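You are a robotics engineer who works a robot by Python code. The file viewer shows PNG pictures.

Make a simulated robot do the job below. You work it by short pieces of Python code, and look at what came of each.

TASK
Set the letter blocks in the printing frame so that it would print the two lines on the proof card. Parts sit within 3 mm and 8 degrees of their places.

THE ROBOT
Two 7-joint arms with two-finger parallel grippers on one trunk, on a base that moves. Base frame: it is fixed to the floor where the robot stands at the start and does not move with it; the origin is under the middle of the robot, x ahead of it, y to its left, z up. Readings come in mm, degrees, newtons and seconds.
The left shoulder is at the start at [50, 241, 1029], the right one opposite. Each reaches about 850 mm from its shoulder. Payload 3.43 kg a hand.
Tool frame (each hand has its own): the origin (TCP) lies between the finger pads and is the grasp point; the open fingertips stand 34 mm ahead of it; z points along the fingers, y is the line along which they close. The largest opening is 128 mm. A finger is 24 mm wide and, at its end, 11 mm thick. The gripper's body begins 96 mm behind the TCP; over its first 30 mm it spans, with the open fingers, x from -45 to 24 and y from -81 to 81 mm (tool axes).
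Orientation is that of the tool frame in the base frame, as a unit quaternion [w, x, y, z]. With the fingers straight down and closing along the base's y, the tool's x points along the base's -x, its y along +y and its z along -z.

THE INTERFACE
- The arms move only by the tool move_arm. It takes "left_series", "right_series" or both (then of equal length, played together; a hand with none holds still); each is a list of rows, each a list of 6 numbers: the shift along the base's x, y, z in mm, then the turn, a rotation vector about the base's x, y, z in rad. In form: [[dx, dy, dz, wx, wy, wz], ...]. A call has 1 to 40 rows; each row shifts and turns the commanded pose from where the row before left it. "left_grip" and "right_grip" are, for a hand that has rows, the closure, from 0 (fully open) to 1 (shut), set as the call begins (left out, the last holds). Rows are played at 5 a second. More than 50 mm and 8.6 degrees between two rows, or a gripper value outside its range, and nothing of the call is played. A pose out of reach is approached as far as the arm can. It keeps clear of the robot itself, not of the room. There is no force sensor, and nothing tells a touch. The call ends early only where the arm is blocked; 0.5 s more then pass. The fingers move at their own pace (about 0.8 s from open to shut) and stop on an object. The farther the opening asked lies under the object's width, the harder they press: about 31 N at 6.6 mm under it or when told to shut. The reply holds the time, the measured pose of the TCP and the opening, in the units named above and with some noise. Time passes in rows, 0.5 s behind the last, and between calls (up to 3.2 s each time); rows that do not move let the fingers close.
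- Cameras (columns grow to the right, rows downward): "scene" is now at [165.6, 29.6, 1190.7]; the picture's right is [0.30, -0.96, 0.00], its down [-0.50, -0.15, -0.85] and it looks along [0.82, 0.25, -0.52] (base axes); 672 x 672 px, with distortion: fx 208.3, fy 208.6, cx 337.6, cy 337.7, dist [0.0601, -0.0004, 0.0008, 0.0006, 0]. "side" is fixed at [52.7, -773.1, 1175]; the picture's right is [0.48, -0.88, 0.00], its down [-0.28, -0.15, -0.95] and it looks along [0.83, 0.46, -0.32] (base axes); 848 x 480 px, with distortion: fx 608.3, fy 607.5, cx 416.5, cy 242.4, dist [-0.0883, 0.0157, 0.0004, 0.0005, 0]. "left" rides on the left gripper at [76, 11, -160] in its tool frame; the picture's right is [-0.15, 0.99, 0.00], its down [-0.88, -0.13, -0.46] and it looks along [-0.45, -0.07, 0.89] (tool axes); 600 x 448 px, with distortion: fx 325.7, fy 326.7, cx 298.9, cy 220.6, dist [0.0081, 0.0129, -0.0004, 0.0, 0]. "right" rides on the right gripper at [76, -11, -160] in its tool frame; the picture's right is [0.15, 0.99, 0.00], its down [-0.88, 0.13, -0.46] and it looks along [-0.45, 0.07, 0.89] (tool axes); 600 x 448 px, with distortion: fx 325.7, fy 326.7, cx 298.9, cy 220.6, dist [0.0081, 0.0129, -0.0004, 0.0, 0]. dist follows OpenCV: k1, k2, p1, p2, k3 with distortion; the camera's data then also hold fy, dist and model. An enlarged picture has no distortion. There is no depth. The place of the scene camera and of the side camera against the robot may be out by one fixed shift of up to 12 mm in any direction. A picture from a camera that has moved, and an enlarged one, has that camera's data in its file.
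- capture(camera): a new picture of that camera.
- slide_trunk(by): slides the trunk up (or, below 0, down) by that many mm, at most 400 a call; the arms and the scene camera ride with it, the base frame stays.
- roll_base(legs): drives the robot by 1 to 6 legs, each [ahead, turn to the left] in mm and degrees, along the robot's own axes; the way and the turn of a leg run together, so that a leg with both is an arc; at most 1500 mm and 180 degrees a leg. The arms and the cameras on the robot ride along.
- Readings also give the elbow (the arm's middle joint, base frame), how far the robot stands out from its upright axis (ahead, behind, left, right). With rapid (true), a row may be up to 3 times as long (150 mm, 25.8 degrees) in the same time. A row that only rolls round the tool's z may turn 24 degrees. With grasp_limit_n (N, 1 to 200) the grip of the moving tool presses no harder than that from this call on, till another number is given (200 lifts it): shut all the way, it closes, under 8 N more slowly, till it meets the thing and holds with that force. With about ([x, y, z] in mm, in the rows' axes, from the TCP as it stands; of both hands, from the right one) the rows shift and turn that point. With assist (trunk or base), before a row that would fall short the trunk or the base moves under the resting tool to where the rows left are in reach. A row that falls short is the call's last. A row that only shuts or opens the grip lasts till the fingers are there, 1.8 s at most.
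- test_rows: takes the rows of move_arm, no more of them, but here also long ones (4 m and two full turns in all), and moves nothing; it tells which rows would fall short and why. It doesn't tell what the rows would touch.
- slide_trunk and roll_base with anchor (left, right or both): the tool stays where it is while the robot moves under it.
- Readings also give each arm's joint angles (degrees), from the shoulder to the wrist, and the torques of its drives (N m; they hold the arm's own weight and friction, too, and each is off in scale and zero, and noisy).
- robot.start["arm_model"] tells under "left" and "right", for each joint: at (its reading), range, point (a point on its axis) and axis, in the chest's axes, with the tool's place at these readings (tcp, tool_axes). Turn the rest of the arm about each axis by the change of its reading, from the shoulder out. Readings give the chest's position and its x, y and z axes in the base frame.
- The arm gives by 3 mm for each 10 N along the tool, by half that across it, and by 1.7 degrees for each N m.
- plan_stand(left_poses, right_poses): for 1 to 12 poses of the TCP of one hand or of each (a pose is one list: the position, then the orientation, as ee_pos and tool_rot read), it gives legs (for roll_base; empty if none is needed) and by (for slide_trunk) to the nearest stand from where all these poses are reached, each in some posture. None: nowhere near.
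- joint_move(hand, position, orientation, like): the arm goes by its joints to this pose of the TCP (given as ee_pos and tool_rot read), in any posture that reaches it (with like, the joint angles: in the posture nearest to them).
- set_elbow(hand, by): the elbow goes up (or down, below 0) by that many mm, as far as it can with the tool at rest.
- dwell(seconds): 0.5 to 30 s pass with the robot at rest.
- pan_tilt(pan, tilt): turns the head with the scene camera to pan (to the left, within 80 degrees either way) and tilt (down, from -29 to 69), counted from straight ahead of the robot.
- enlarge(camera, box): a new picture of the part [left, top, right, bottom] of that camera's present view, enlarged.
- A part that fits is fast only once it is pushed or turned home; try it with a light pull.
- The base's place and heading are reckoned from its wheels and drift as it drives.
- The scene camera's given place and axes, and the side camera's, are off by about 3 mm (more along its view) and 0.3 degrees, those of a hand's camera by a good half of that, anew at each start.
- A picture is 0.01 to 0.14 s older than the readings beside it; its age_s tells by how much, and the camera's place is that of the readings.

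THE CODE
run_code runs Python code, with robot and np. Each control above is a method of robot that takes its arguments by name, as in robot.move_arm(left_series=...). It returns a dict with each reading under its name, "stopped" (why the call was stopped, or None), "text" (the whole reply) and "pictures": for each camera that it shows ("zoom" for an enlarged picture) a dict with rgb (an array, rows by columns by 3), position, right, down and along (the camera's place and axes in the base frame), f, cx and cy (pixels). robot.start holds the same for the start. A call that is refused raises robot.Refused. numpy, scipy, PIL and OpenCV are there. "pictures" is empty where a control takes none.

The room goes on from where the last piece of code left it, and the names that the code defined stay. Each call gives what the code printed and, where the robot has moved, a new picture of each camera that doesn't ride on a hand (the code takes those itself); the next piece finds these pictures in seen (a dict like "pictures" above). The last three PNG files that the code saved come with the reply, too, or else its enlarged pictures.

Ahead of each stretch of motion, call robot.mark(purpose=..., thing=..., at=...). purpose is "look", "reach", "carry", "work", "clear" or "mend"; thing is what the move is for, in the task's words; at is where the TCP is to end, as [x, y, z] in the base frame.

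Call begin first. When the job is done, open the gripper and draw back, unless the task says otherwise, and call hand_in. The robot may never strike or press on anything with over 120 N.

Request:
begin()

```text
The code runs in /workdir/runs/start0.
t: 0.0
left_ee_pos: [431.6, 204.2, 952.8]
left_tool_rot: [0.0, 0.0, 1.0, 0.0]
left_gripper_width: 127.8
left_joint angles: [95.2, 42.0, -66.9, 101.7, 100.0, -115.1, 62.7]
left_joint torques: [9.86, 0.09, 4.8, -2.37, 0.04, 0.01, 0.11]
left_elbow: [290.6, 434.8, 1059.4]
right_ee_pos: [426.3, -111.8, 972.6]
right_tool_rot: [0.0, 0.0, 1.0, 0.0]
right_gripper_width: 128.0
right_joint angles: [98.8, 27.3, -68.0, 96.6, -78.2, 114.6, -106.6]
right_joint torques: [12.77, 0.3, 6.18, -1.27, -0.02, -0.03, 0.02]
right_elbow: [329.7, -367.2, 1079.1]
trunk travel left (down, up): [-200.0, 201.0]
robot x, y, heading: [0.1, -3.2, 0.0]
stands out: [478.0, 280.0, 505.0, 435.0]
chest position: [0.1, 0.6, 1029.6]
chest axes: [[1.0, 0.0, 0.0], [0.0, 1.0, 0.0], [0.0, 0.0, 1.0]]
head pan, tilt: [17.2, 31.3]
at 0 s; pictures: scene, side
```

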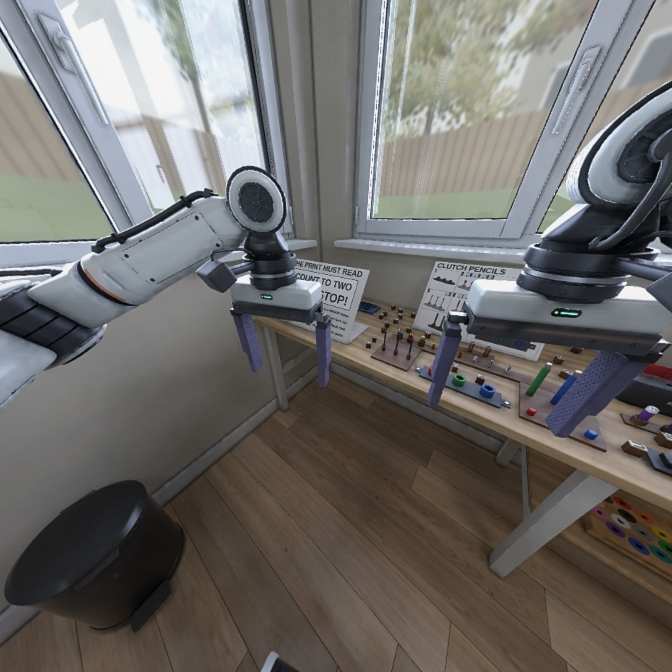

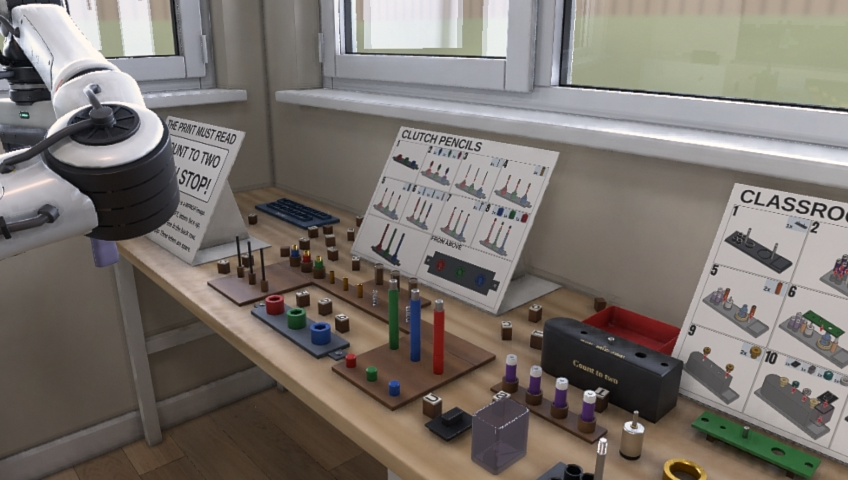

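```python
from PIL import Image
import json
print(robot.start.keys())
r=robot.enlarge(camera="scene", box=[280,245,400,365])
Image.fromarray(r['pictures']['zoom']['rgb']).save('a.png')
print(r['text'])
r=robot.enlarge(camera="scene", box=[340,280,460,400])
Image.fromarray(r['pictures']['zoom']['rgb']).save('b.png')
r=robot.enlarge(camera="side", box=[140,110,380,290])
Image.fromarray(r['pictures']['zoom']['rgb']).save('c.png')
print(robot.start['arm_model'])
print({k:v for k,v in r['pictures']['zoom'].items() if k!='rgb'})
print({k:v for k,v in robot.start['pictures']['scene'].items() if k!='rgb'})
```

```text
dict_keys(['stopped', 'text', 't', 'left_ee_pos', 'left_tool_rot', 'left_gripper_width', 'left_joint angles', 'left_joint torques', 'left_elbow', 'right_ee_pos', 'right_tool_rot', 'right_gripper_width', 'right_joint angles', 'right_joint torques', 'right_elbow', 'trunk travel left (down, up)', 'robot x, y, heading', 'stands out', 'chest position', 'chest axes', 'head pan, tilt', 'pictures', 'arm_model'])
5.63 times; it has an f, cx and cy of its own
{'left': {'at': [95.2, 42.02, -66.88, 101.67, 99.98, -115.05, 62.71], 'range': [[-66.0, 170.0], [-23.0, 147.0], [-147.0, 147.0], [2.0, 144.0], [-164.0, 164.0], [-115.0, 115.0], [-172.0, 172.0]], 'point': [[50.0, 176.8, 0.0], [50.0, 241.2, 0.0], [118.8, 303.4, 6.3], [290.9, 435.0, 29.8], [347.7, 368.1, 73.6], [432.5, 204.0, 160.1], [432.5, 203.9, 105.1]], 'axis': [[0.0, -1.0, 0.0], [-0.0906, 0.0, 0.9959], [-0.7399, -0.6693, -0.0673], [0.345, -0.2917, -0.8921], [-0.4159, 0.8045, -0.424], [-0.8885, -0.4589, 0.0008], [0.0004, 0.0009, 1.0]], 'slides': [False, False, False, False, False, False, False], 'tcp': [432.4, 203.8, -75.9], 'tool_axes': [[-1.0, -0.0005, 0.0004], [-0.0005, 1.0, -0.0009], [-0.0004, -0.0009, -1.0]]}, 'right':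 {'at': [98.83, 27.31, -68.0, 96.57, -78.23, 114.6, -106.6], 'range': [[-66.0, 170.0], [-23.0, 147.0], [-147.0, 147.0], [2.0, 144.0], [-164.0, 164.0], [-115.0, 115.0], [-172.0, 172.0]], 'point': [[50.0, -176.7, 0.0], [50.0, -241.1, 0.0], [131.7, -283.8, 12.7], [329.4, -366.9, 51.0], [372.7, -290.5, 94.7], [425.7, -112.8, 179.8], [425.7, -112.8, 124.8]], 'axis': [[0.0, -1.0, 0.0], [0.1535, 0.0, -0.9881], [0.878, -0.4588, 0.1364], [-0.3122, -0.3328, 0.8898], [0.2599, 0.871, 0.4169], [-0.9582, 0.2859, 0.0], [0.0002, 0.0007, -1.0]], 'slides': [False, False, False, False, False, False, False], 'tcp': [425.7, -112.7, -56.2], 'tool_axes': [[-1.0, 0.0002, -0.0002], [0.0002, 1.0, 0.0007], [0.0002, 0.0007, -1.0]]}}
{'position': array([  52.7, -773.1, 1175. ]), 'right': array([ 0.4836, -0.8753,  0.    ]), 'down': array([-0.2801, -0.1548, -0.9474]), 'along': array([ 0.8293,  0.4581, -0.32  ]), 'f': 1590.6, 'cx': 841.9, 'cy': 354.9, 'age_s': 0.02}
{'position': array([ 165.6,   29.6, 1190.7]), 'right': array([ 0.2963, -0.9551,  0.    ]), 'down': array([-0.4969, -0.1541, -0.854 ]), 'along': array([ 0.8157,  0.253 , -0.5203]), 'f': 208.3, 'cx': 337.6, 'cy': 337.7, 'fy': 208.6, 'dist': array([ 0.0601, -0.0004,  0.0008,  0.0006,  0.    ]), 'model': 'radial', 'age_s': 0.048}
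at 0 s; pictures: a.png, b.png, c.png
```

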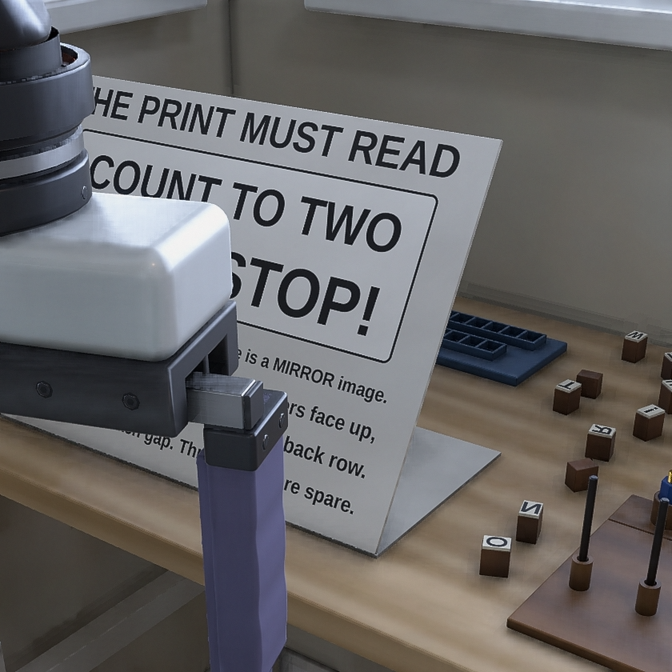

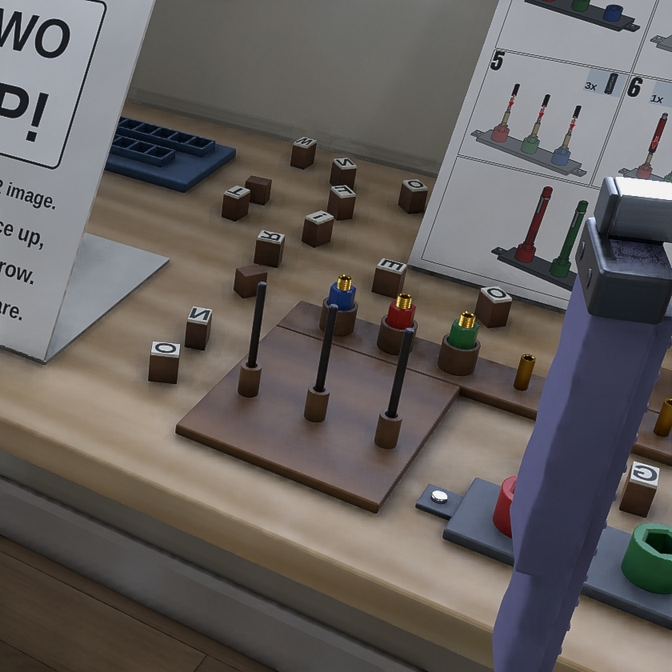

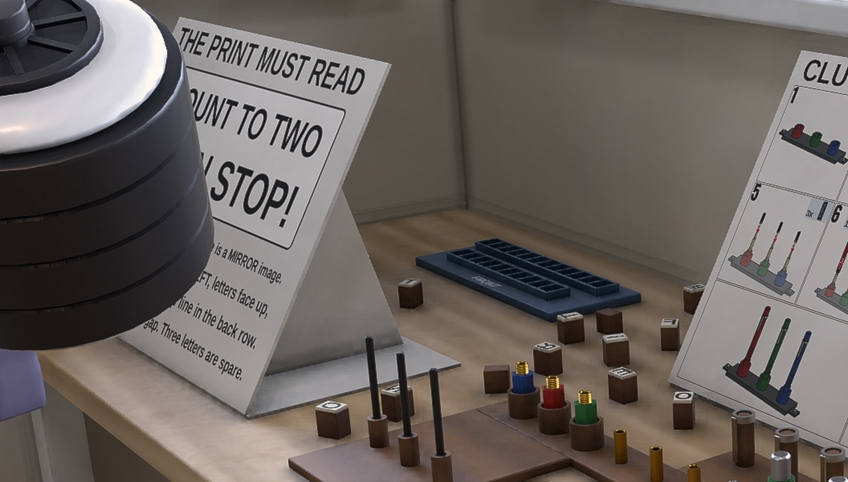

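```python
r=robot.capture(camera="left"); Image.fromarray(r['pictures']['left']['rgb']).save('a.png')
print({k:v for k,v in r['pictures']['left'].items() if k!='rgb'})
r=robot.capture(camera="right"); Image.fromarray(r['pictures']['right']['rgb']).save('b.png')
r=robot.enlarge(camera="side", box=[280,250,680,480])
Image.fromarray(r['pictures']['zoom']['rgb']).save('c.png')
```

```text
{'position': array([ 357. ,  217.2, 1112.6]), 'right': array([ 0.1451,  0.9894, -0.0016]), 'down': array([ 0.8812, -0.1286,  0.4549]), 'along': array([ 0.4499, -0.0675, -0.8906]), 'f': 325.7, 'cx': 298.9, 'cy': 220.6, 'fy': 326.7, 'dist': array([ 0.0081,  0.0129, -0.0004,  0.    ,  0.    ]), 'model': 'radial', 'age_s': 0.043}
at 0 s; pictures: a.png, b.png, c.png
```

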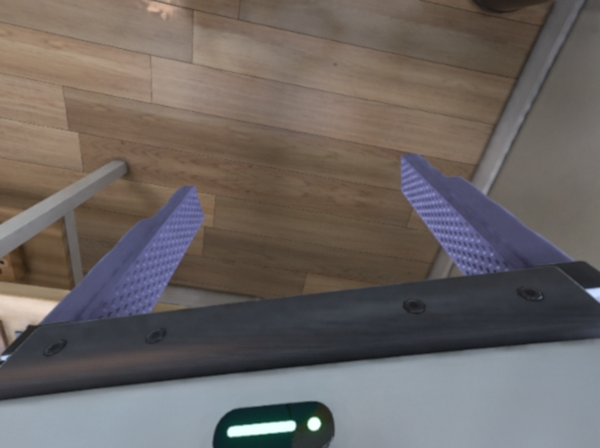

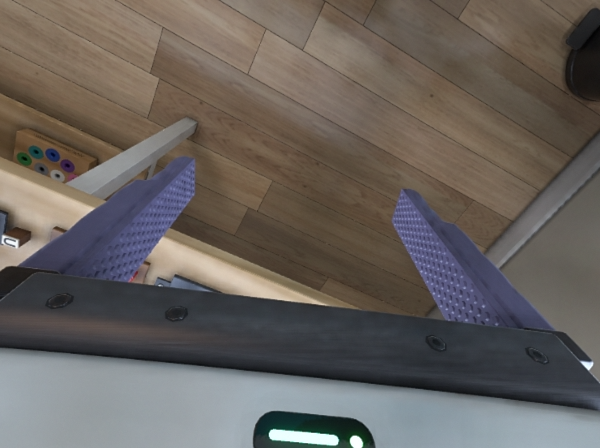

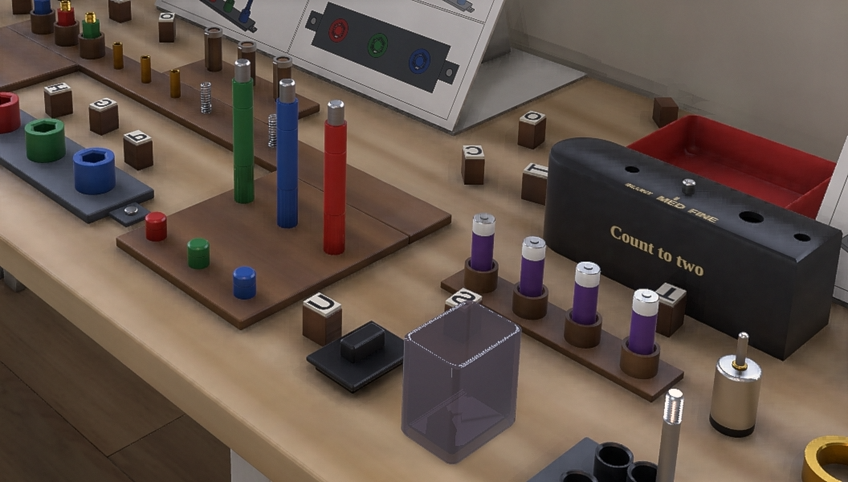

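```python
import cv2, pickle
PIC={}
def zoom(cam,box,name=None,save=None):
    r=robot.enlarge(camera=cam, box=box); p=r['pictures']['zoom']
    if name: PIC[name]=p
    if save: Image.fromarray(p['rgb']).save(save)
    return p
zoom('scene',[430,310,550,430],'s1','a.png')
zoom('scene',[552,340,672,480],'s2','b.png')
zoom('side',[540,250,848,480],'d1','c.png')
```

```text
at 0 s; pictures: a.png, b.png, c.png
```

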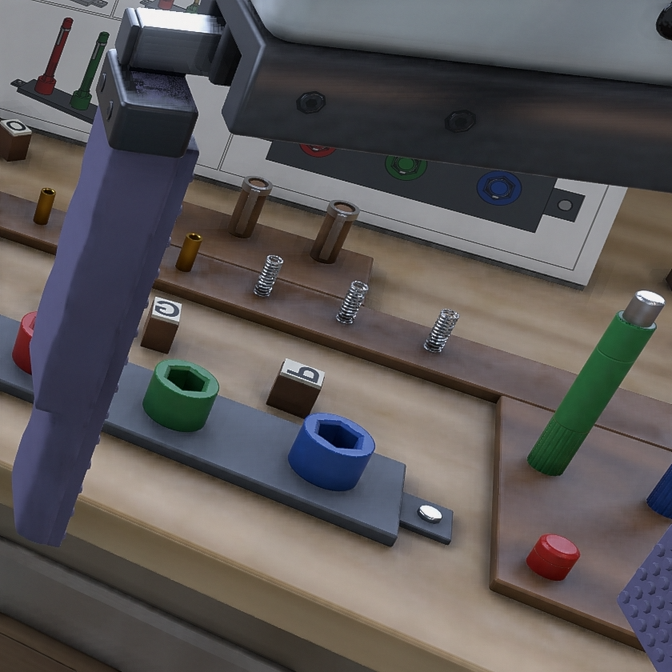

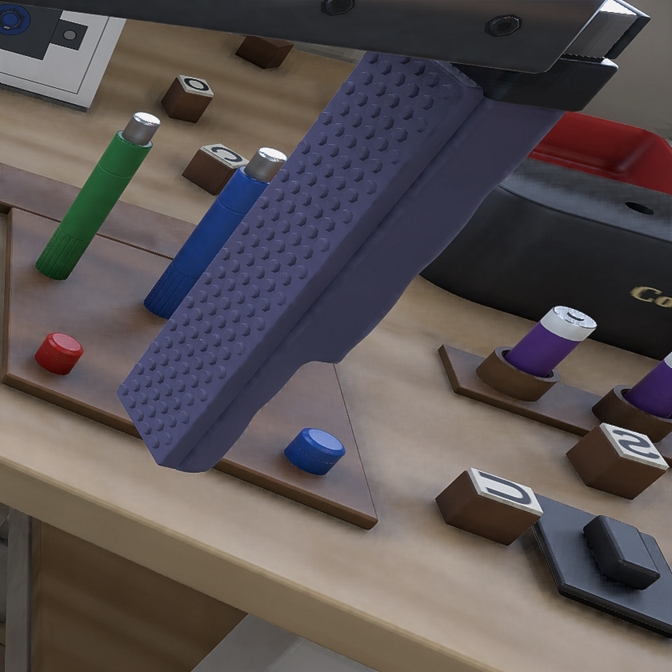

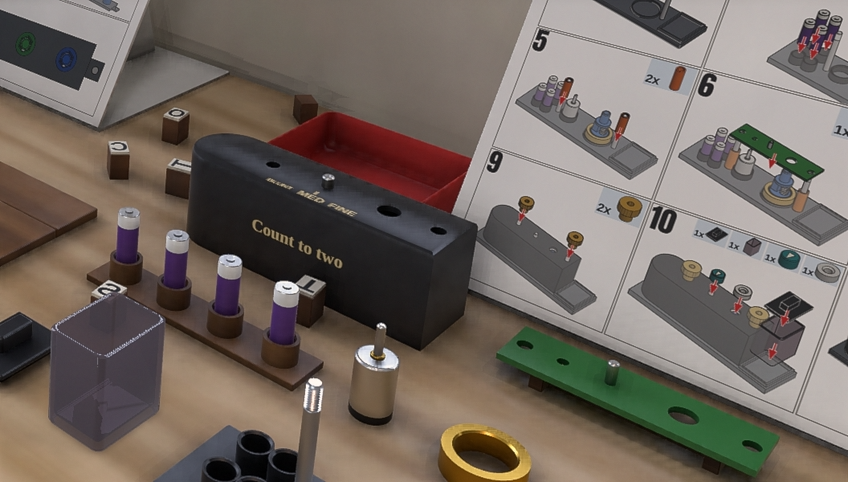

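```python
zoom('side',[235,180,375,260],'d2','a.png')
zoom('side',[140,160,260,280],'d3','b.png')
zoom('side',[205,220,385,340],'d4','c.png')
```

```text
at 0 s; pictures: a.png, b.png, c.png
```

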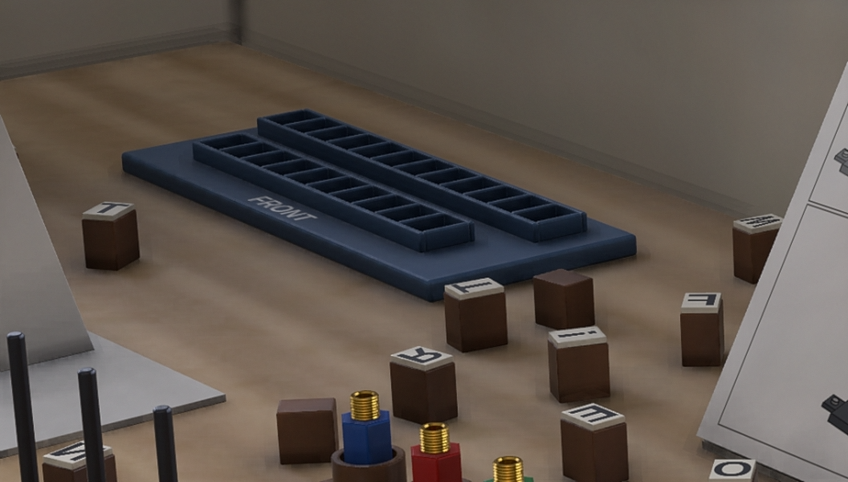

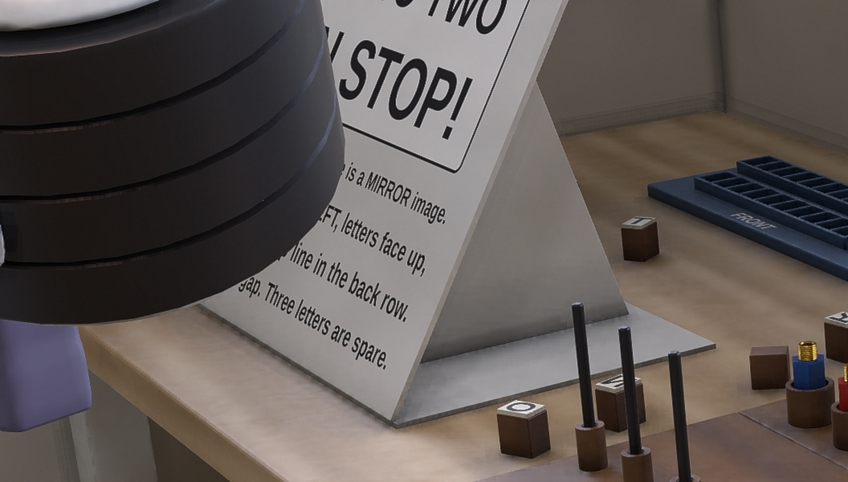

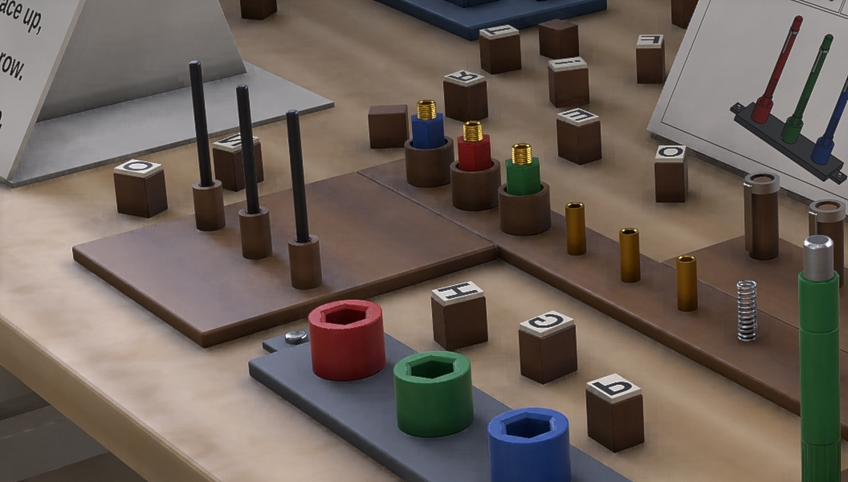

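```python
zoom('scene',[340,280,460,400],'s0')
zoom('scene',[280,245,400,365],'s3')
zoom('side',[140,110,380,290],'d0')
zoom('side',[280,250,680,480],'d5')
def ray(p,u,v):
    fy=p.get('fy',p['f'])
    if 'dist' in p and p['dist'] is not None:
        K=np.array([[p['f'],0,p['cx']],[0,fy,p['cy']],[0,0,1.]])
        q=cv2.undistortPoints(np.array([[[u,v]]],float),K,np.array(p['dist'],float))[0,0]
        x,y=q
    else:
        x=(u-p['cx'])/p['f']; y=(v-p['cy'])/fy
    d=x*np.array(p['right'])+y*np.array(p['down'])+np.array(p['along'])
    return np.array(p['position'],float), d/np.linalg.norm(d)
def tri(*obs):
    A=np.zeros((3,3));b=np.zeros(3);R=[]
    for p,u,v in obs:
        if isinstance(p,str): p=PIC[p]
        o,d=ray(p,u,v); M=np.eye(3)-np.outer(d,d); A+=M; b+=M@o; R.append((o,M))
    X=np.linalg.solve(A,b)
    return X.round(1), [round(float(np.linalg.norm(M@(X-o))),1) for o,M in R]
def onz(p,u,v,z):
    if isinstance(p,str): p=PIC[p]
    o,d=ray(p,u,v); return o+d*(z-o[2])/d[2]
def proj(p,X):
    if isinstance(p,str): p=PIC[p]
    X=np.atleast_2d(np.array(X,float))-np.array(p['position'])
    x=X@np.array(p['right']);y=X@np.array(p['down']);z=X@np.array(p['along'])
    x=x/z;y=y/z
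    if 'dist' in p and p['dist'] is not None:
        k1,k2,p1,p2,k3=p['dist']; r2=x*x+y*y; k=1+k1*r2+k2*r2**2+k3*r2**3
        x,y=x*k+2*p1*x*y+p2*(r2+2*x*x), y*k+p1*(r2+2*y*y)+2*p2*x*y
    return np.stack([x*p['f']+p['cx'],y*p.get('fy',p['f'])+p['cy']],1)
print('O front',tri(('s0',165,348),('d4',140,167)))
print('R',tri(('s0',270,235),('d4',465,77)))
print('E',tri(('s0',390,264),('d4',578,115)))
print('O2',tri(('s0',494,292),('d4',671,152)))
print('T',tri(('s0',236,191),('d4',500,32)))
print('G',tri(('s0',645,471),('d4',547,320)))
print('brown corner',tri(('s0',177,429),('d4',73,249)))
print('brown corner2',tri(('s0',378,506),('d4',204,335)))
print('frame corner front right',tri(('s0',185,183),('d2',431,283)))
print('frame corner back right',tri(('s0',235,149),('d2',636,237)))
print('card bottom right',tri(('s3',377,555),('d3',394,427)))
print('card foot',tri(('s3',501,454),('d3',716,346)))
print('card top right',tri(('s3',503,139),('d0',390,63)))
print('U',tri(('s2',505,487),('d5',322,302)))
print('green pen',tri(('s2',144,119),('d5',242,63)))
```

```text
O front (array([862.1, 118.6, 749. ]), [0.1, 0.1])
R (array([1055.3,   66.2,  750.1]), [1.0, 1.0])
E (array([1032.3,  -28.8,  750.4]), [0.9, 0.9])
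O2 (array([1009.5, -104.4,  750.2]), [1.0, 1.0])
T (array([1134.6,  103.8,  749.3]), [1.0, 1.0])
G (array([ 806.7, -178.7,  751.4]), [0.7, 0.7])
brown corner (array([795.5,  97.3, 731.7]), [0.8, 0.8])
brown corner2 (array([752.3, -30.4, 732.5]), [0.2, 0.2])
frame corner front right (array([1167.4,  153.3,  735.8]), [1.4, 1.4])
frame corner back right (array([1263.2,  119.4,  735.3]), [1.2, 1.2])
card bottom right (array([850.3, 201.5, 728.2]), [1.1, 1.1])
card foot (array([1031.2,  143. ,  727.6]), [0.5, 0.5])
card top right (array([992.3, 155.9, 991.3]), [1.0, 1.0])
U (array([ 631.3, -476.2,  752.1]), [0.5, 0.5])
green pen (array([ 746.9, -351.2,  842.8]), [0.6, 0.6])
at 0 s; pictures: 015_zoom.png, 016_zoom.png, 017_zoom.png
```

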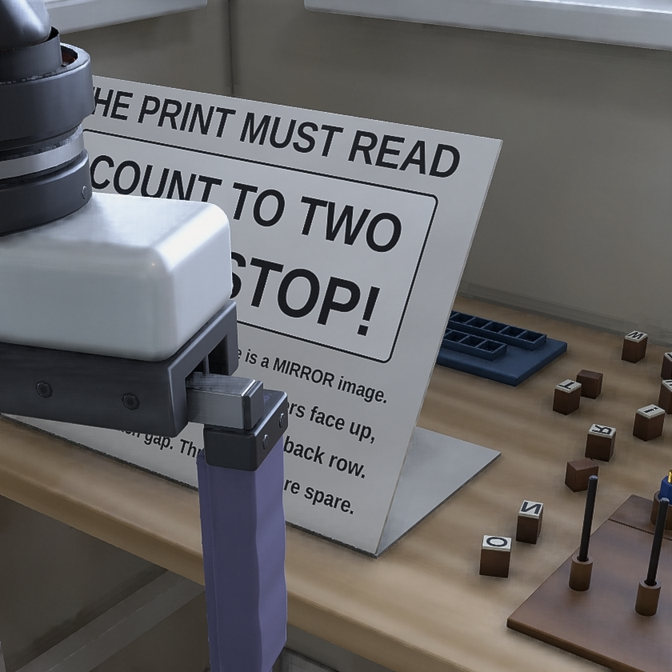

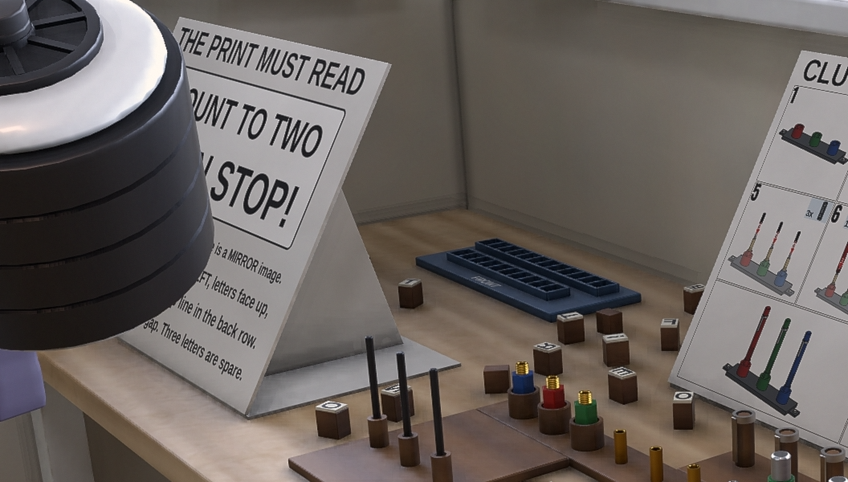

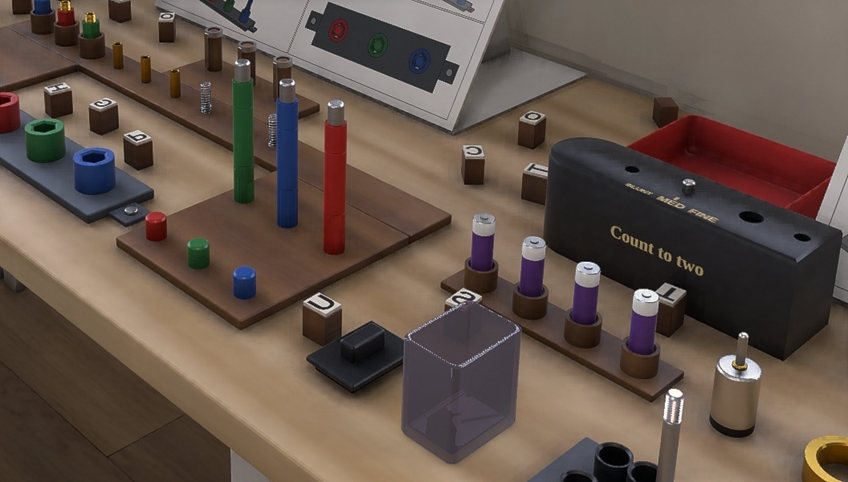

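```python
th=np.radians(-18.3)
A_=np.array([np.cos(th),np.sin(th),0]);B_=np.array([-np.sin(th),np.cos(th),0])
def tob(X): X=np.array(X,float); return np.array([X@A_,X@B_,X[2]]).round(1)
def fromb(a,b,z): return a*A_+b*B_+np.array([0,0,z])
def ortho(pics,z,ar,br,s=1.0):
    a=np.arange(ar[1],ar[0],-1/s); b=np.arange(br[1],br[0],-1/s)
    aa,bb=np.meshgrid(a,b,indexing='ij')
    X=aa[...,None]*A_+bb[...,None]*B_+np.array([0,0,z])
    out=np.zeros(aa.shape+(3,),np.uint8)
    for p in pics:
        if isinstance(p,str): p=PIC[p]
        uv=proj(p,X.reshape(-1,3)).reshape(aa.shape+(2,)).astype(np.float32)
        im=cv2.remap(p['rgb'],uv[...,0],uv[...,1],cv2.INTER_CUBIC)
        h,w=p['rgb'].shape[:2]
        dep=(X-np.array(p['position']))@np.array(p['along'])
        m=(uv[...,0]>=0)&(uv[...,0]<w-1)&(uv[...,1]>=0)&(uv[...,1]<h-1)&(dep>0)
        out[m]=im[m]
    return out
def grid(im,ar,br,s,step=100):
    im=im.copy()
    for a in range(int(np.ceil(ar[0]/step))*step,int(ar[1]),step):
        y=int((ar[1]-a)*s); cv2.line(im,(0,y),(12,y),(255,255,0),1); cv2.putText(im,str(a),(14,y+4),0,0.4,(255,255,0),1)
    for b in range(int(np.ceil(br[0]/step))*step,int(br[1]),step):
        x=int((br[1]-b)*s); cv2.line(im,(x,0),(x,12),(255,255,0),1); cv2.putText(im,str(b),(x-12,24),0,0.4,(255,255,0),1)
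    return im
PIC['side']=robot.start['pictures']['side'];PIC['scene']=robot.start['pictures']['scene']
ar=(650,1350);br=(-650,950)
im=ortho(['side','d0','d5','d1','d4','d3','d2'],727,ar,br,1.0)
Image.fromarray(grid(im,ar,br,1.0)).save('a.png')
im=ortho(['scene','s3','s1','s2','s0'],727,ar,br,1.0)
Image.fromarray(grid(im,ar,br,1.0)).save('b.png')
for n,X in [('O',[862.1,118.6,749]),('frameFR',[1167.4,153.3,735.8]),('frameBR',[1263.2,119.4,735.3]),('cardBR',[850.3,201.5,728]),('cardfoot',[1031.2,143,727]),('cardtop',[992.3,155.9,991.3]),('U',[631.3,-476.2,752.1])]: print(n,tob(X))
```

```text
O [781.3 383.3 749. ]
frameFR [1060.2  512.1  735.8]
frameBR [1161.8  510.   735.3]
cardBR [744.  458.3 728. ]
cardfoot [934.1 459.6 727. ]
cardtop [893.2 459.6 991.3]
U [ 748.9 -253.9  752.1]
at 0 s; pictures: a.png, b.png
```

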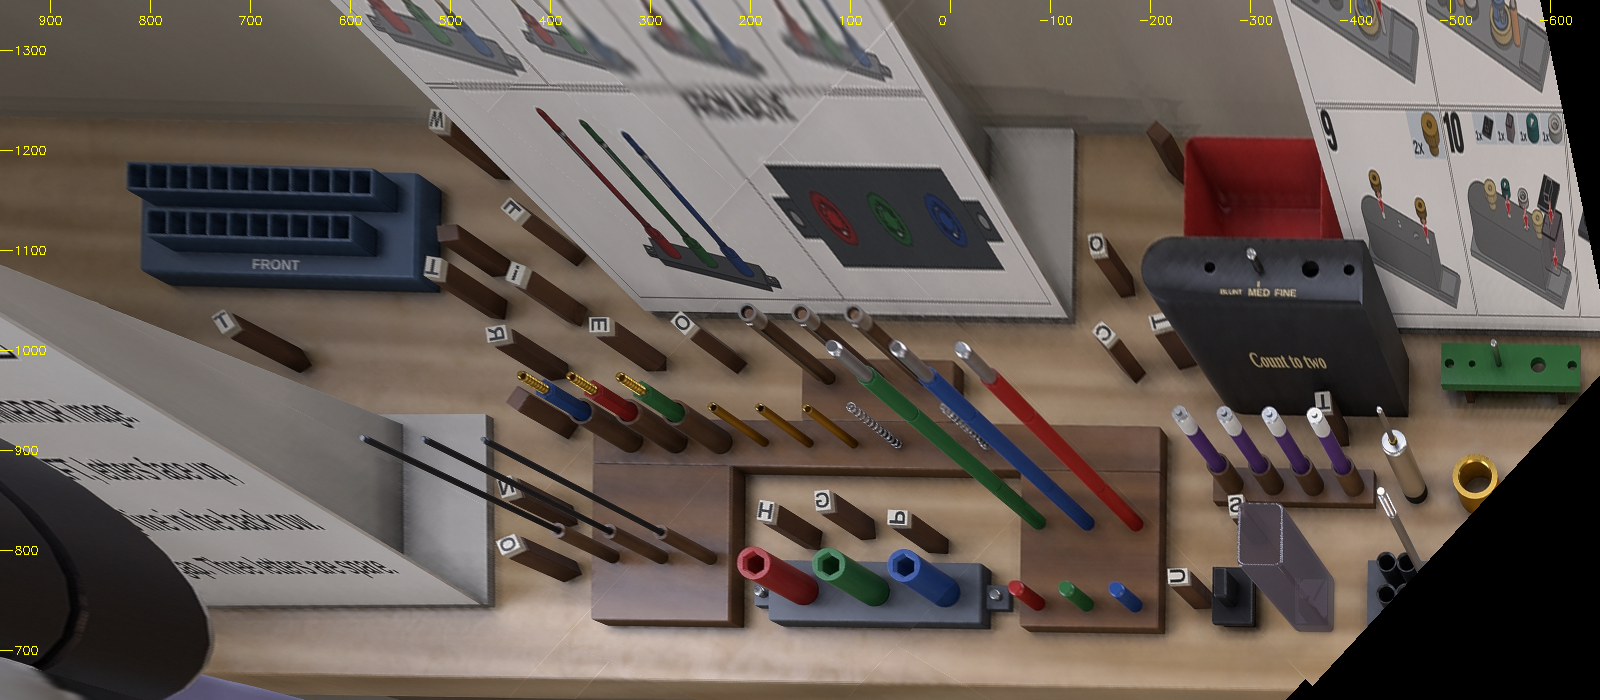

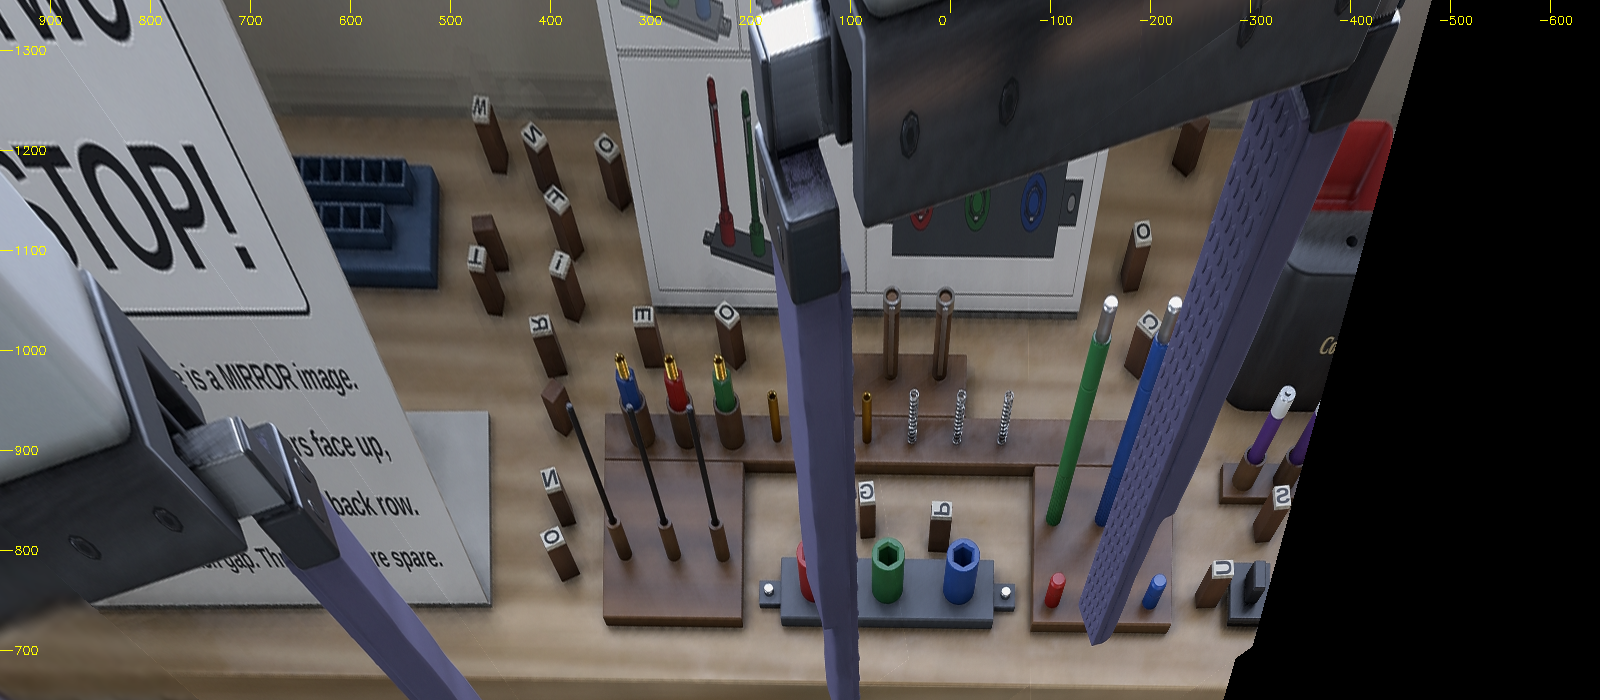

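```python
zoom('scene',[280,210,400,330],'s4','a.png')
zoom('side',[150,20,400,220],'d6','b.png')
zoom('scene',[200,260,330,420],'s5','c.png')
```

```text
at 0 s; pictures: a.png, b.png, c.png
```

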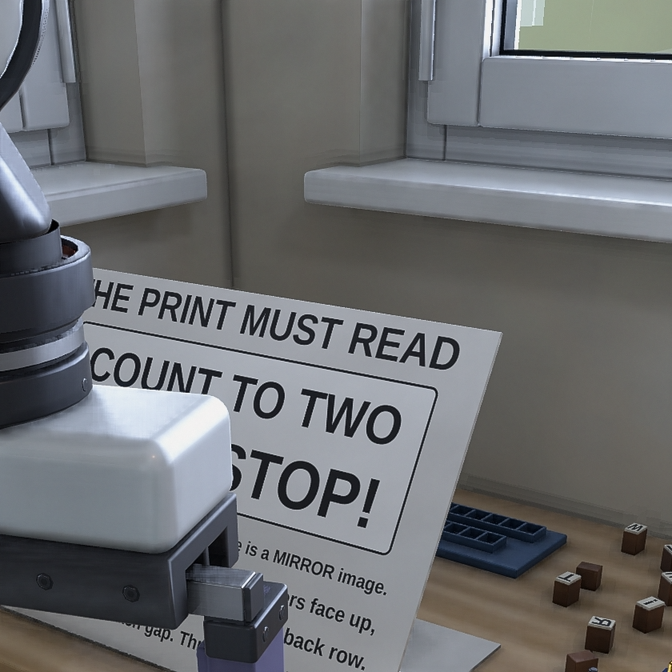

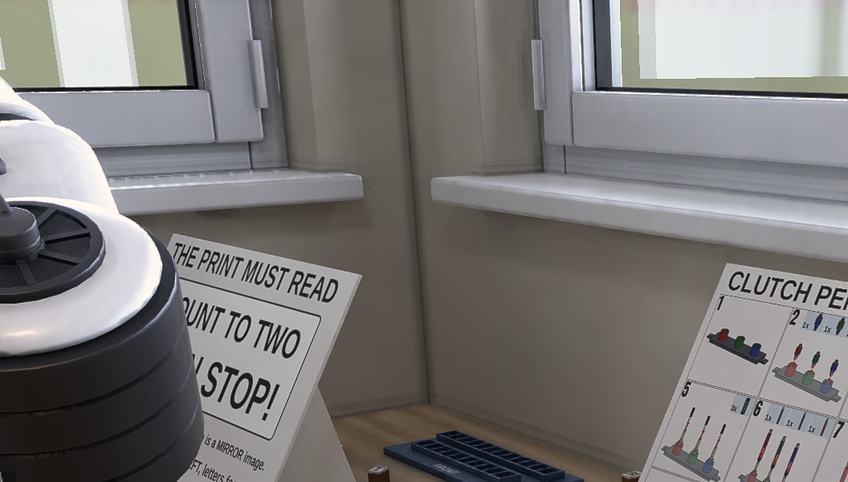

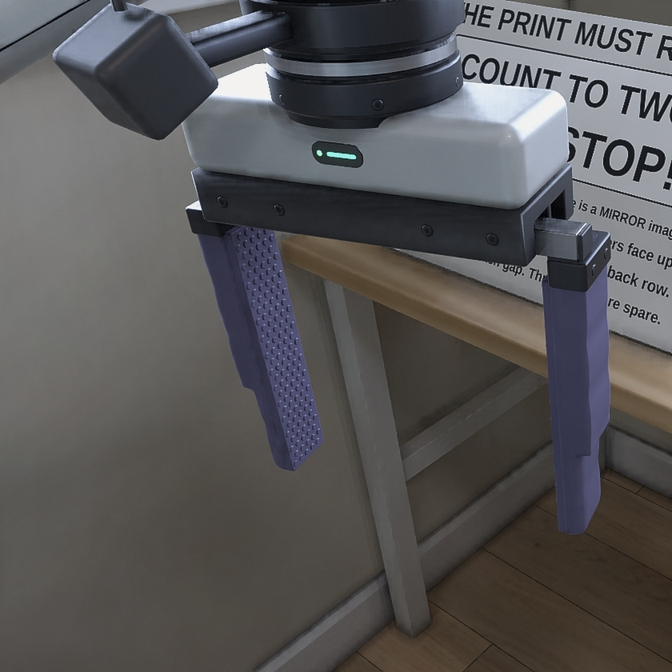

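```python
def T(n,*o):
    X,e=tri(*o); print(n,X,tob(X),e)
T('sill left end top',('s4',305,173),('d6',431,180))
T('sill left end bot',('s4',305,200),('d6',432,200))
T('left sill end top',('s4',206,172),('d6',362,177))
T('window reveal bottom',('s4',360,163),('d6',483,170))
T('win frame bottom',('s4',408,157),('d6',544,172))
for n,p,u,v,z in [('corner','d6',428,403,727),('bench left front','s5',283,236,727),('card top left','d6',173,234,991),('pencil card top left','d6',726,264,991)]:
    print(n,tob(onz(p,u,v,z)))
T('pencil card top left',('scene',436,262),('side',403,127))
print('pencil card tr',tob(onz('side',559,152,991)))
print('third card tl',tob(onz('side',735,183,991)))
for u,v in [(500,178),(672,191)]: print('sill',tob(onz('s4',u,v,1050)))
for u,v in [(287,408),(160,500),(100,550)]: print('floor left wall',tob(onz('scene',u,v,0)))
print('bench leg',tob(onz('s5',415,635,0)),tob(onz('scene',497,575,0)),tob(onz('scene',503,465,0)))
print('bin',[tob(onz('scene',u,v,0)) for u,v in [(182,560),(135,628),(170,590)]],[tob(onz('scene',u,v,400)) for u,v in [(140,483),(10,595),(60,605),(100,485)]])
print('wheel',tob(onz('scene',275,655,100)),onz('scene',275,655,100))
```

```text
sill left end top [1403.   432.5 1034.3] [1196.2  851.2 1034.3] [2.0, 2.0]
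sill left end bot [1401.8  432.3 1009.9] [1195.2  850.6 1009.9] [1.1, 1.1]
left sill end top [1395.5  537.8 1033.4] [1156.1  948.8 1033.4] [1.0, 1.0]
window reveal bottom [1444.9  386.1 1042.9] [1250.6  820.3 1042.9] [0.2, 0.2]
win frame bottom [1525.4  354.9 1038.8] [1336.8  815.9 1038.8] [2.2, 2.2]
corner [1237.8  975.1  727. ]
bench left front [689.7 994.4 727. ]
card top left [885.3 869.8 991. ]
pencil card top left [1172.7  283.7  991. ]
pencil card top left [1218.1  -95.3  988.9] [1186.4  292.   988.9] [0.2, 0.2]
pencil card tr [1170.3 -128.   991. ]
third card tl [1159.2 -427.5  991. ]
sill [1177.3  619.  1050. ]
sill [1188.5  462.1 1050. ]
floor left wall [760.3 954.6   0. ]
floor left wall [  68.3 1046.5    0. ]
floor left wall [-116.1 1046.4    0. ]
bench leg [731.8 946.2   0. ] [ 707.9 -245.9    0. ] [1190.6 -260.6    0. ]
bin [array([ 42.5, 747.1,   0. ]), array([-97.7, 706.7,   0. ]), array([ -9.7, 701.5,   0. ])] [array([ 78.4, 831.3, 400. ]), array([-148. ,  789.7,  400. ]), array([-93.2, 674. , 400. ]), array([  9.7, 930.1, 400. ])]
wheel [123.  277.6 100. ] [203.94147842 224.91181106 100.        ]
at 0 s; pictures: none, as the robot has not moved
```

```python
zoom('scene',[170,150,350,330],'w1','a.png')
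zoom('side',[0,0,300,280],'w2','b.png')
zoom('scene',[440,60,672,360],'w3','c.png')
print(proj('w1',[[432.5,204.3,1189.7],[432.5,204.3,1134.7],[432.5,204.3,952.8+96]]))
print(proj('w2',[[425.8,-112.2,1209.4],[329.7,-367.2,1079.1]]))
print(proj('w3',[[425.8,-112.2,1209.4]]))
for k in ['w1','w2','w3']: print(PIC[k]['f'])
```

```text
[[355.55857341 211.47199357]
 [381.95250432 388.71706868]
 [414.17391106 605.09581424]]
[[ 92.54169108  24.14658337]
 [256.99113386 308.17478975]]
[[583.6814791 241.0441078]]
802.6
989.0
509.4
at 0 s; pictures: a.png, b.png, c.png
```

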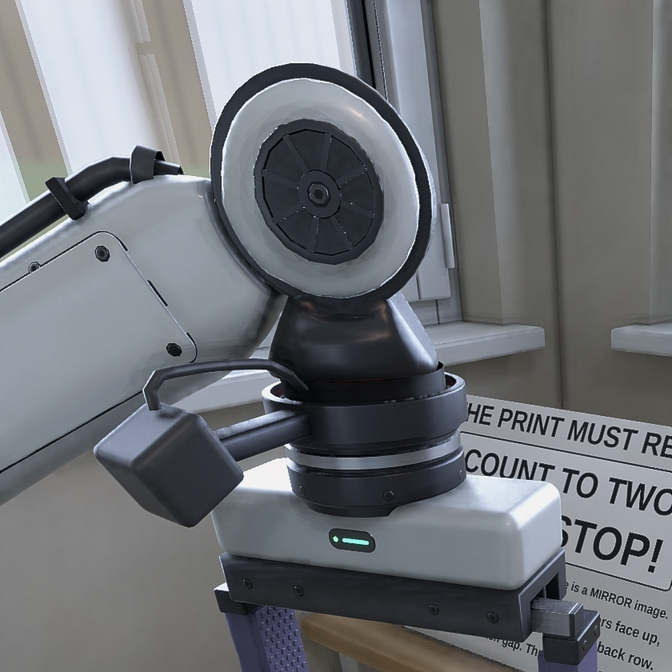

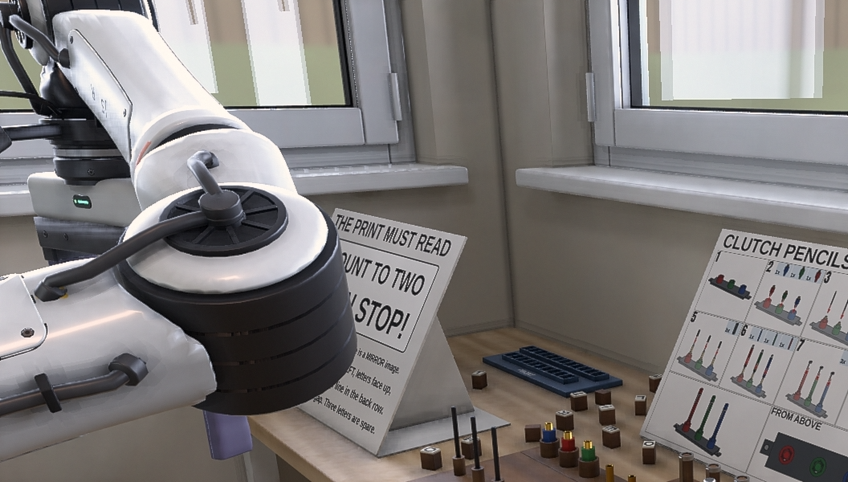

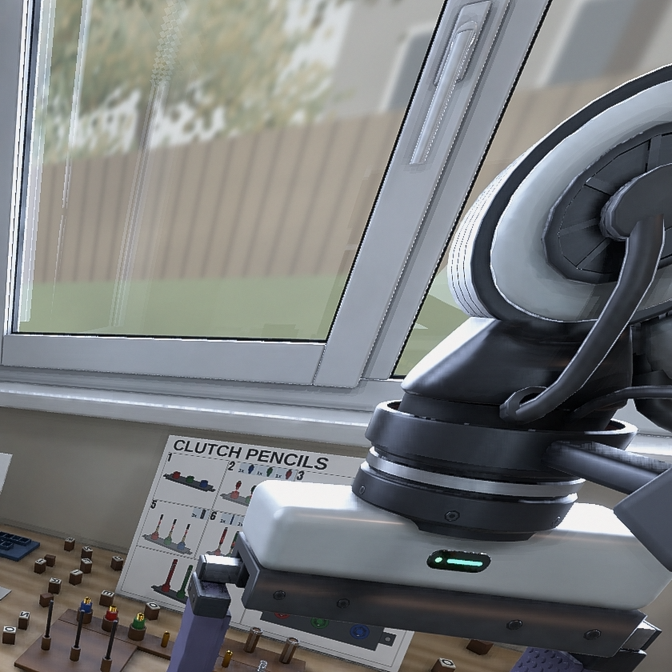

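```python
robot.mark(purpose="look", thing="floor and bench legs before driving to the printing frame", at=[426,-112,973])
r=robot.pan_tilt(pan=-35, tilt=66)
print(r['text'])
PIC['down']=r['pictures']['scene'] if 'scene' in r['pictures'] else robot.capture(camera='scene')['pictures']['scene']
print({k:v for k,v in PIC['down'].items() if k!='rgb'})
```

```text
t: 1.6
left_ee_pos: [431.6, 204.2, 952.8]
left_tool_rot: [0.0, 0.0, 1.0, 0.0]
left_gripper_width: 127.8
left_joint angles: [95.2, 42.0, -66.9, 101.7, 100.0, -115.1, 62.7]
left_joint torques: [9.79, 0.05, 4.8, -2.38, 0.06, 0.02, 0.11]
left_elbow: [290.6, 434.8, 1059.4]
right_ee_pos: [426.3, -111.8, 972.6]
right_tool_rot: [0.0, 0.0, 1.0, 0.0]
right_gripper_width: 128.0
right_joint angles: [98.8, 27.3, -68.0, 96.6, -78.2, 114.6, -106.6]
right_joint torques: [12.77, 0.31, 6.28, -1.13, -0.03, -0.01, 0.03]
right_elbow: [329.7, -367.2, 1079.1]
trunk travel left (down, up): [-200.0, 201.0]
robot x, y, heading: [0.1, -3.2, 0.0]
stands out: [478.0, 280.0, 505.0, 435.0]
chest position: [0.1, 0.6, 1029.6]
chest axes: [[1.0, 0.0, 0.0], [0.0, 1.0, 0.0], [0.0, 0.0, 1.0]]
head pan, tilt: [-35.0, 66.0]
{'position': array([ 122.7,  -36.9, 1139.4]), 'right': array([-0.5732, -0.8194,  0.    ]), 'down': array([-0.7488,  0.5238, -0.4061]), 'along': array([ 0.3328, -0.2328, -0.9138]), 'f': 208.3, 'cx': 337.6, 'cy': 337.7, 'fy': 208.6, 'dist': array([ 0.0601, -0.0004,  0.0008,  0.0006,  0.    ]), 'model': 'radial', 'age_s': 0.026}
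at 2 s; pictures: scene, side
```

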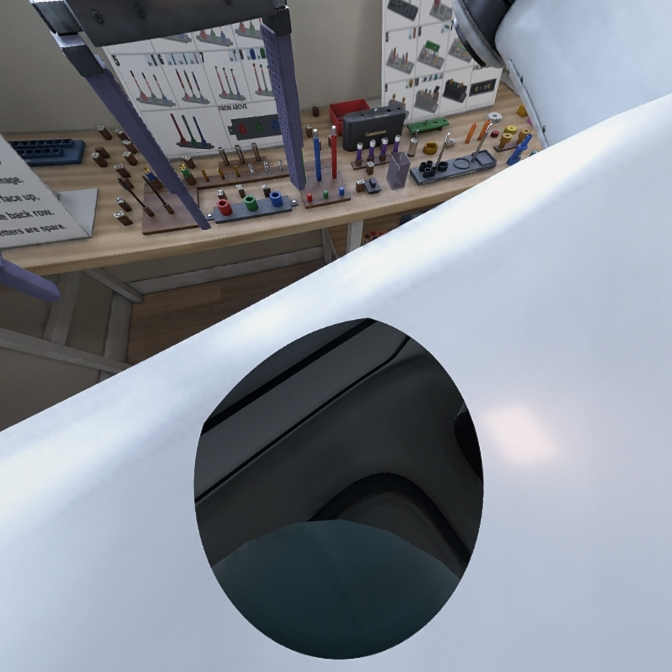

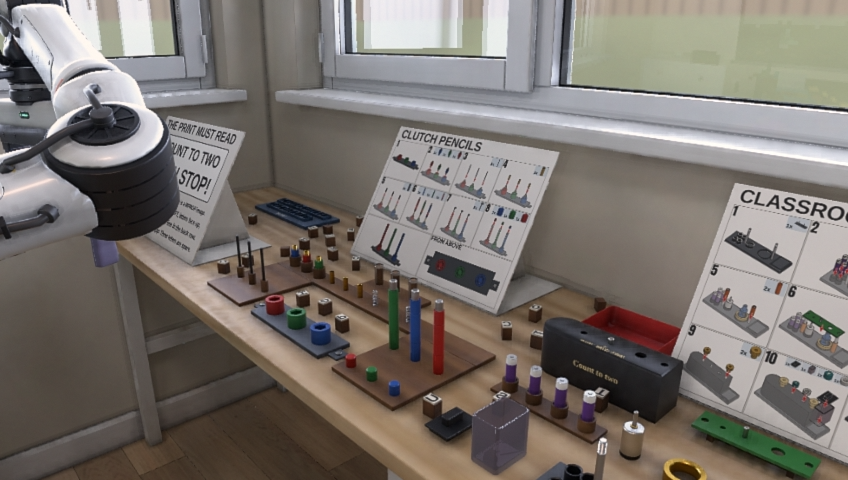

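```python
zoom('scene',[300,90,420,210],'r1','a.png')
zoom('scene',[410,80,540,210],'r2','b.png')
zoom('scene',[0,105,150,255],'r3','c.png')
```

```text
at 2 s; pictures: a.png, b.png, c.png
```

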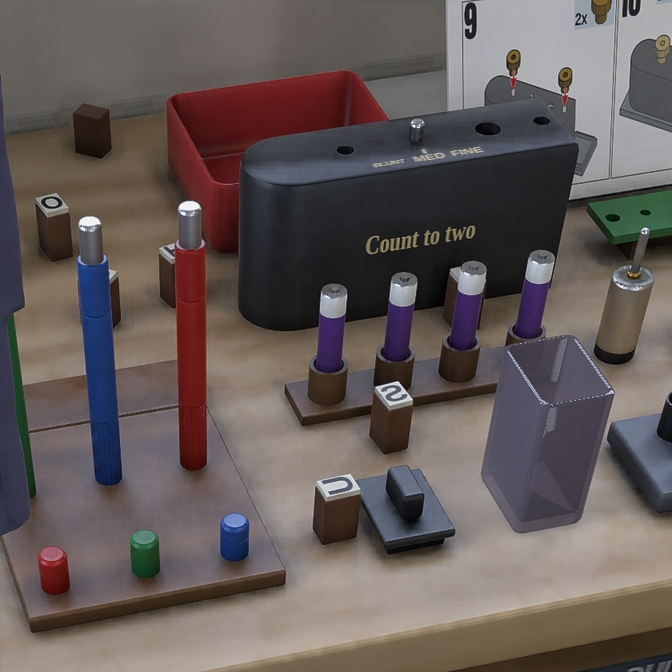

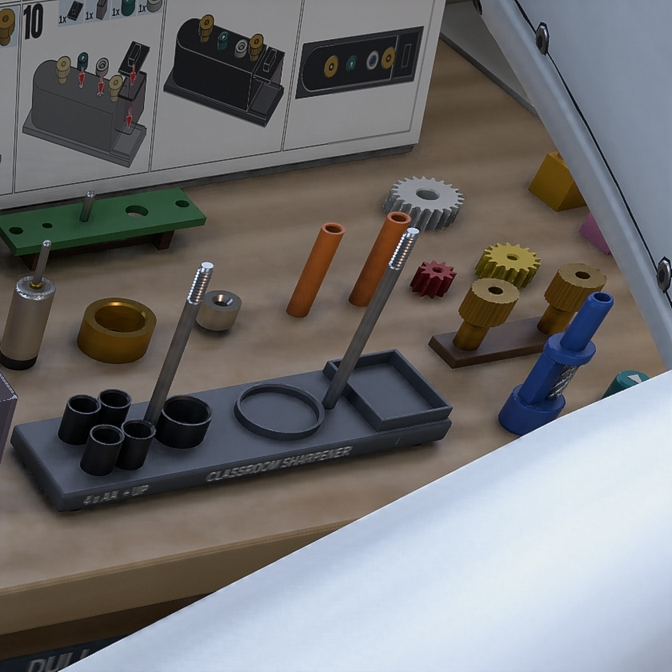

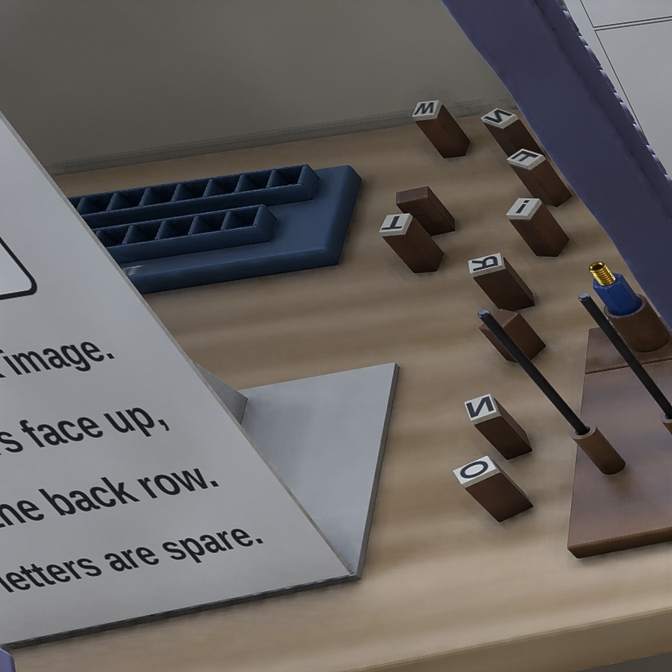

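```python
blocks0={'W':(1185,450),'N1':(1160,400),'O1':(1150,330),'F':(1100,380),'sp1':(1090,450),'T1':(1045,455),'!':(1040,375),'R':(985,392),'E':(990,295),'O2':(990,215),'sp2':(925,385),'N2':(835,385),'O3':(781,383),'T2':(985,650),'H':(810,140),'G':(820,83),'P':(805,10),'O4':(1065,-178),'C':(980,-185),'T3':(990,-235),'sp3':(1180,-235),'T4':(915,-390),'S':(820,-320),'U':(749,-254)}
def sheet(picsets,names,z=750.5,h=25,s=4,cols=8,B=None):
    B=B or blocks0
    rows=[]
    for i in range(0,len(names),cols):
        for ps in picsets:
            row=[]
            for n in (names[i:i+cols]+[None]*cols)[:cols]:
                if n is None: row.append(np.zeros((2*h*s,2*h*s,3),np.uint8)); continue
                a,b=B[n][:2]
                im=ortho(ps,z,(a-h,a+h),(b-h,b+h),s)[:2*h*s,:2*h*s].copy()
                cv2.putText(im,n,(3,14),0,0.5,(255,255,0),1); cv2.drawMarker(im,(h*s,h*s),(255,0,0),cv2.MARKER_CROSS,8)
                row.append(im)
            rows.append(np.hstack(row))
    return np.vstack(rows)
im=sheet([['side','d0','d5','d1','d4','d3','d2'],['scene','down','s3','s1','s2','s0','r1']],list(blocks0))
Image.fromarray(im).save('a.png')
ar=(1040,1200);br=(490,800)
im=ortho(['d2'],745,ar,br,4.0)
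im2=ortho(['s3','s0'],745,ar,br,4.0)
Image.fromarray(np.vstack([grid(im,ar,br,4.0,20),grid(im2,ar,br,4.0,20)])).save('b.png')
T('back row BR top corner',('s0',214,143),('d2',586,212))
T('back row FR top corner',('s0',203,149),('d2',534,223))
T('front row BR top corner',('s0',174,150),('d2',473,221))
```

```text
back row BR top corner [1254.4  139.3  744.3] [1147.2  526.1  744.3] [0.4, 0.4]
back row FR top corner [1228.3  146.6  746.3] [1120.1  524.9  746.3] [0.8, 0.8]
front row BR top corner [1220.8  173.2  745.1] [1104.7  547.8  745.1] [0.7, 0.7]
at 2 s; pictures: a.png, b.png
```

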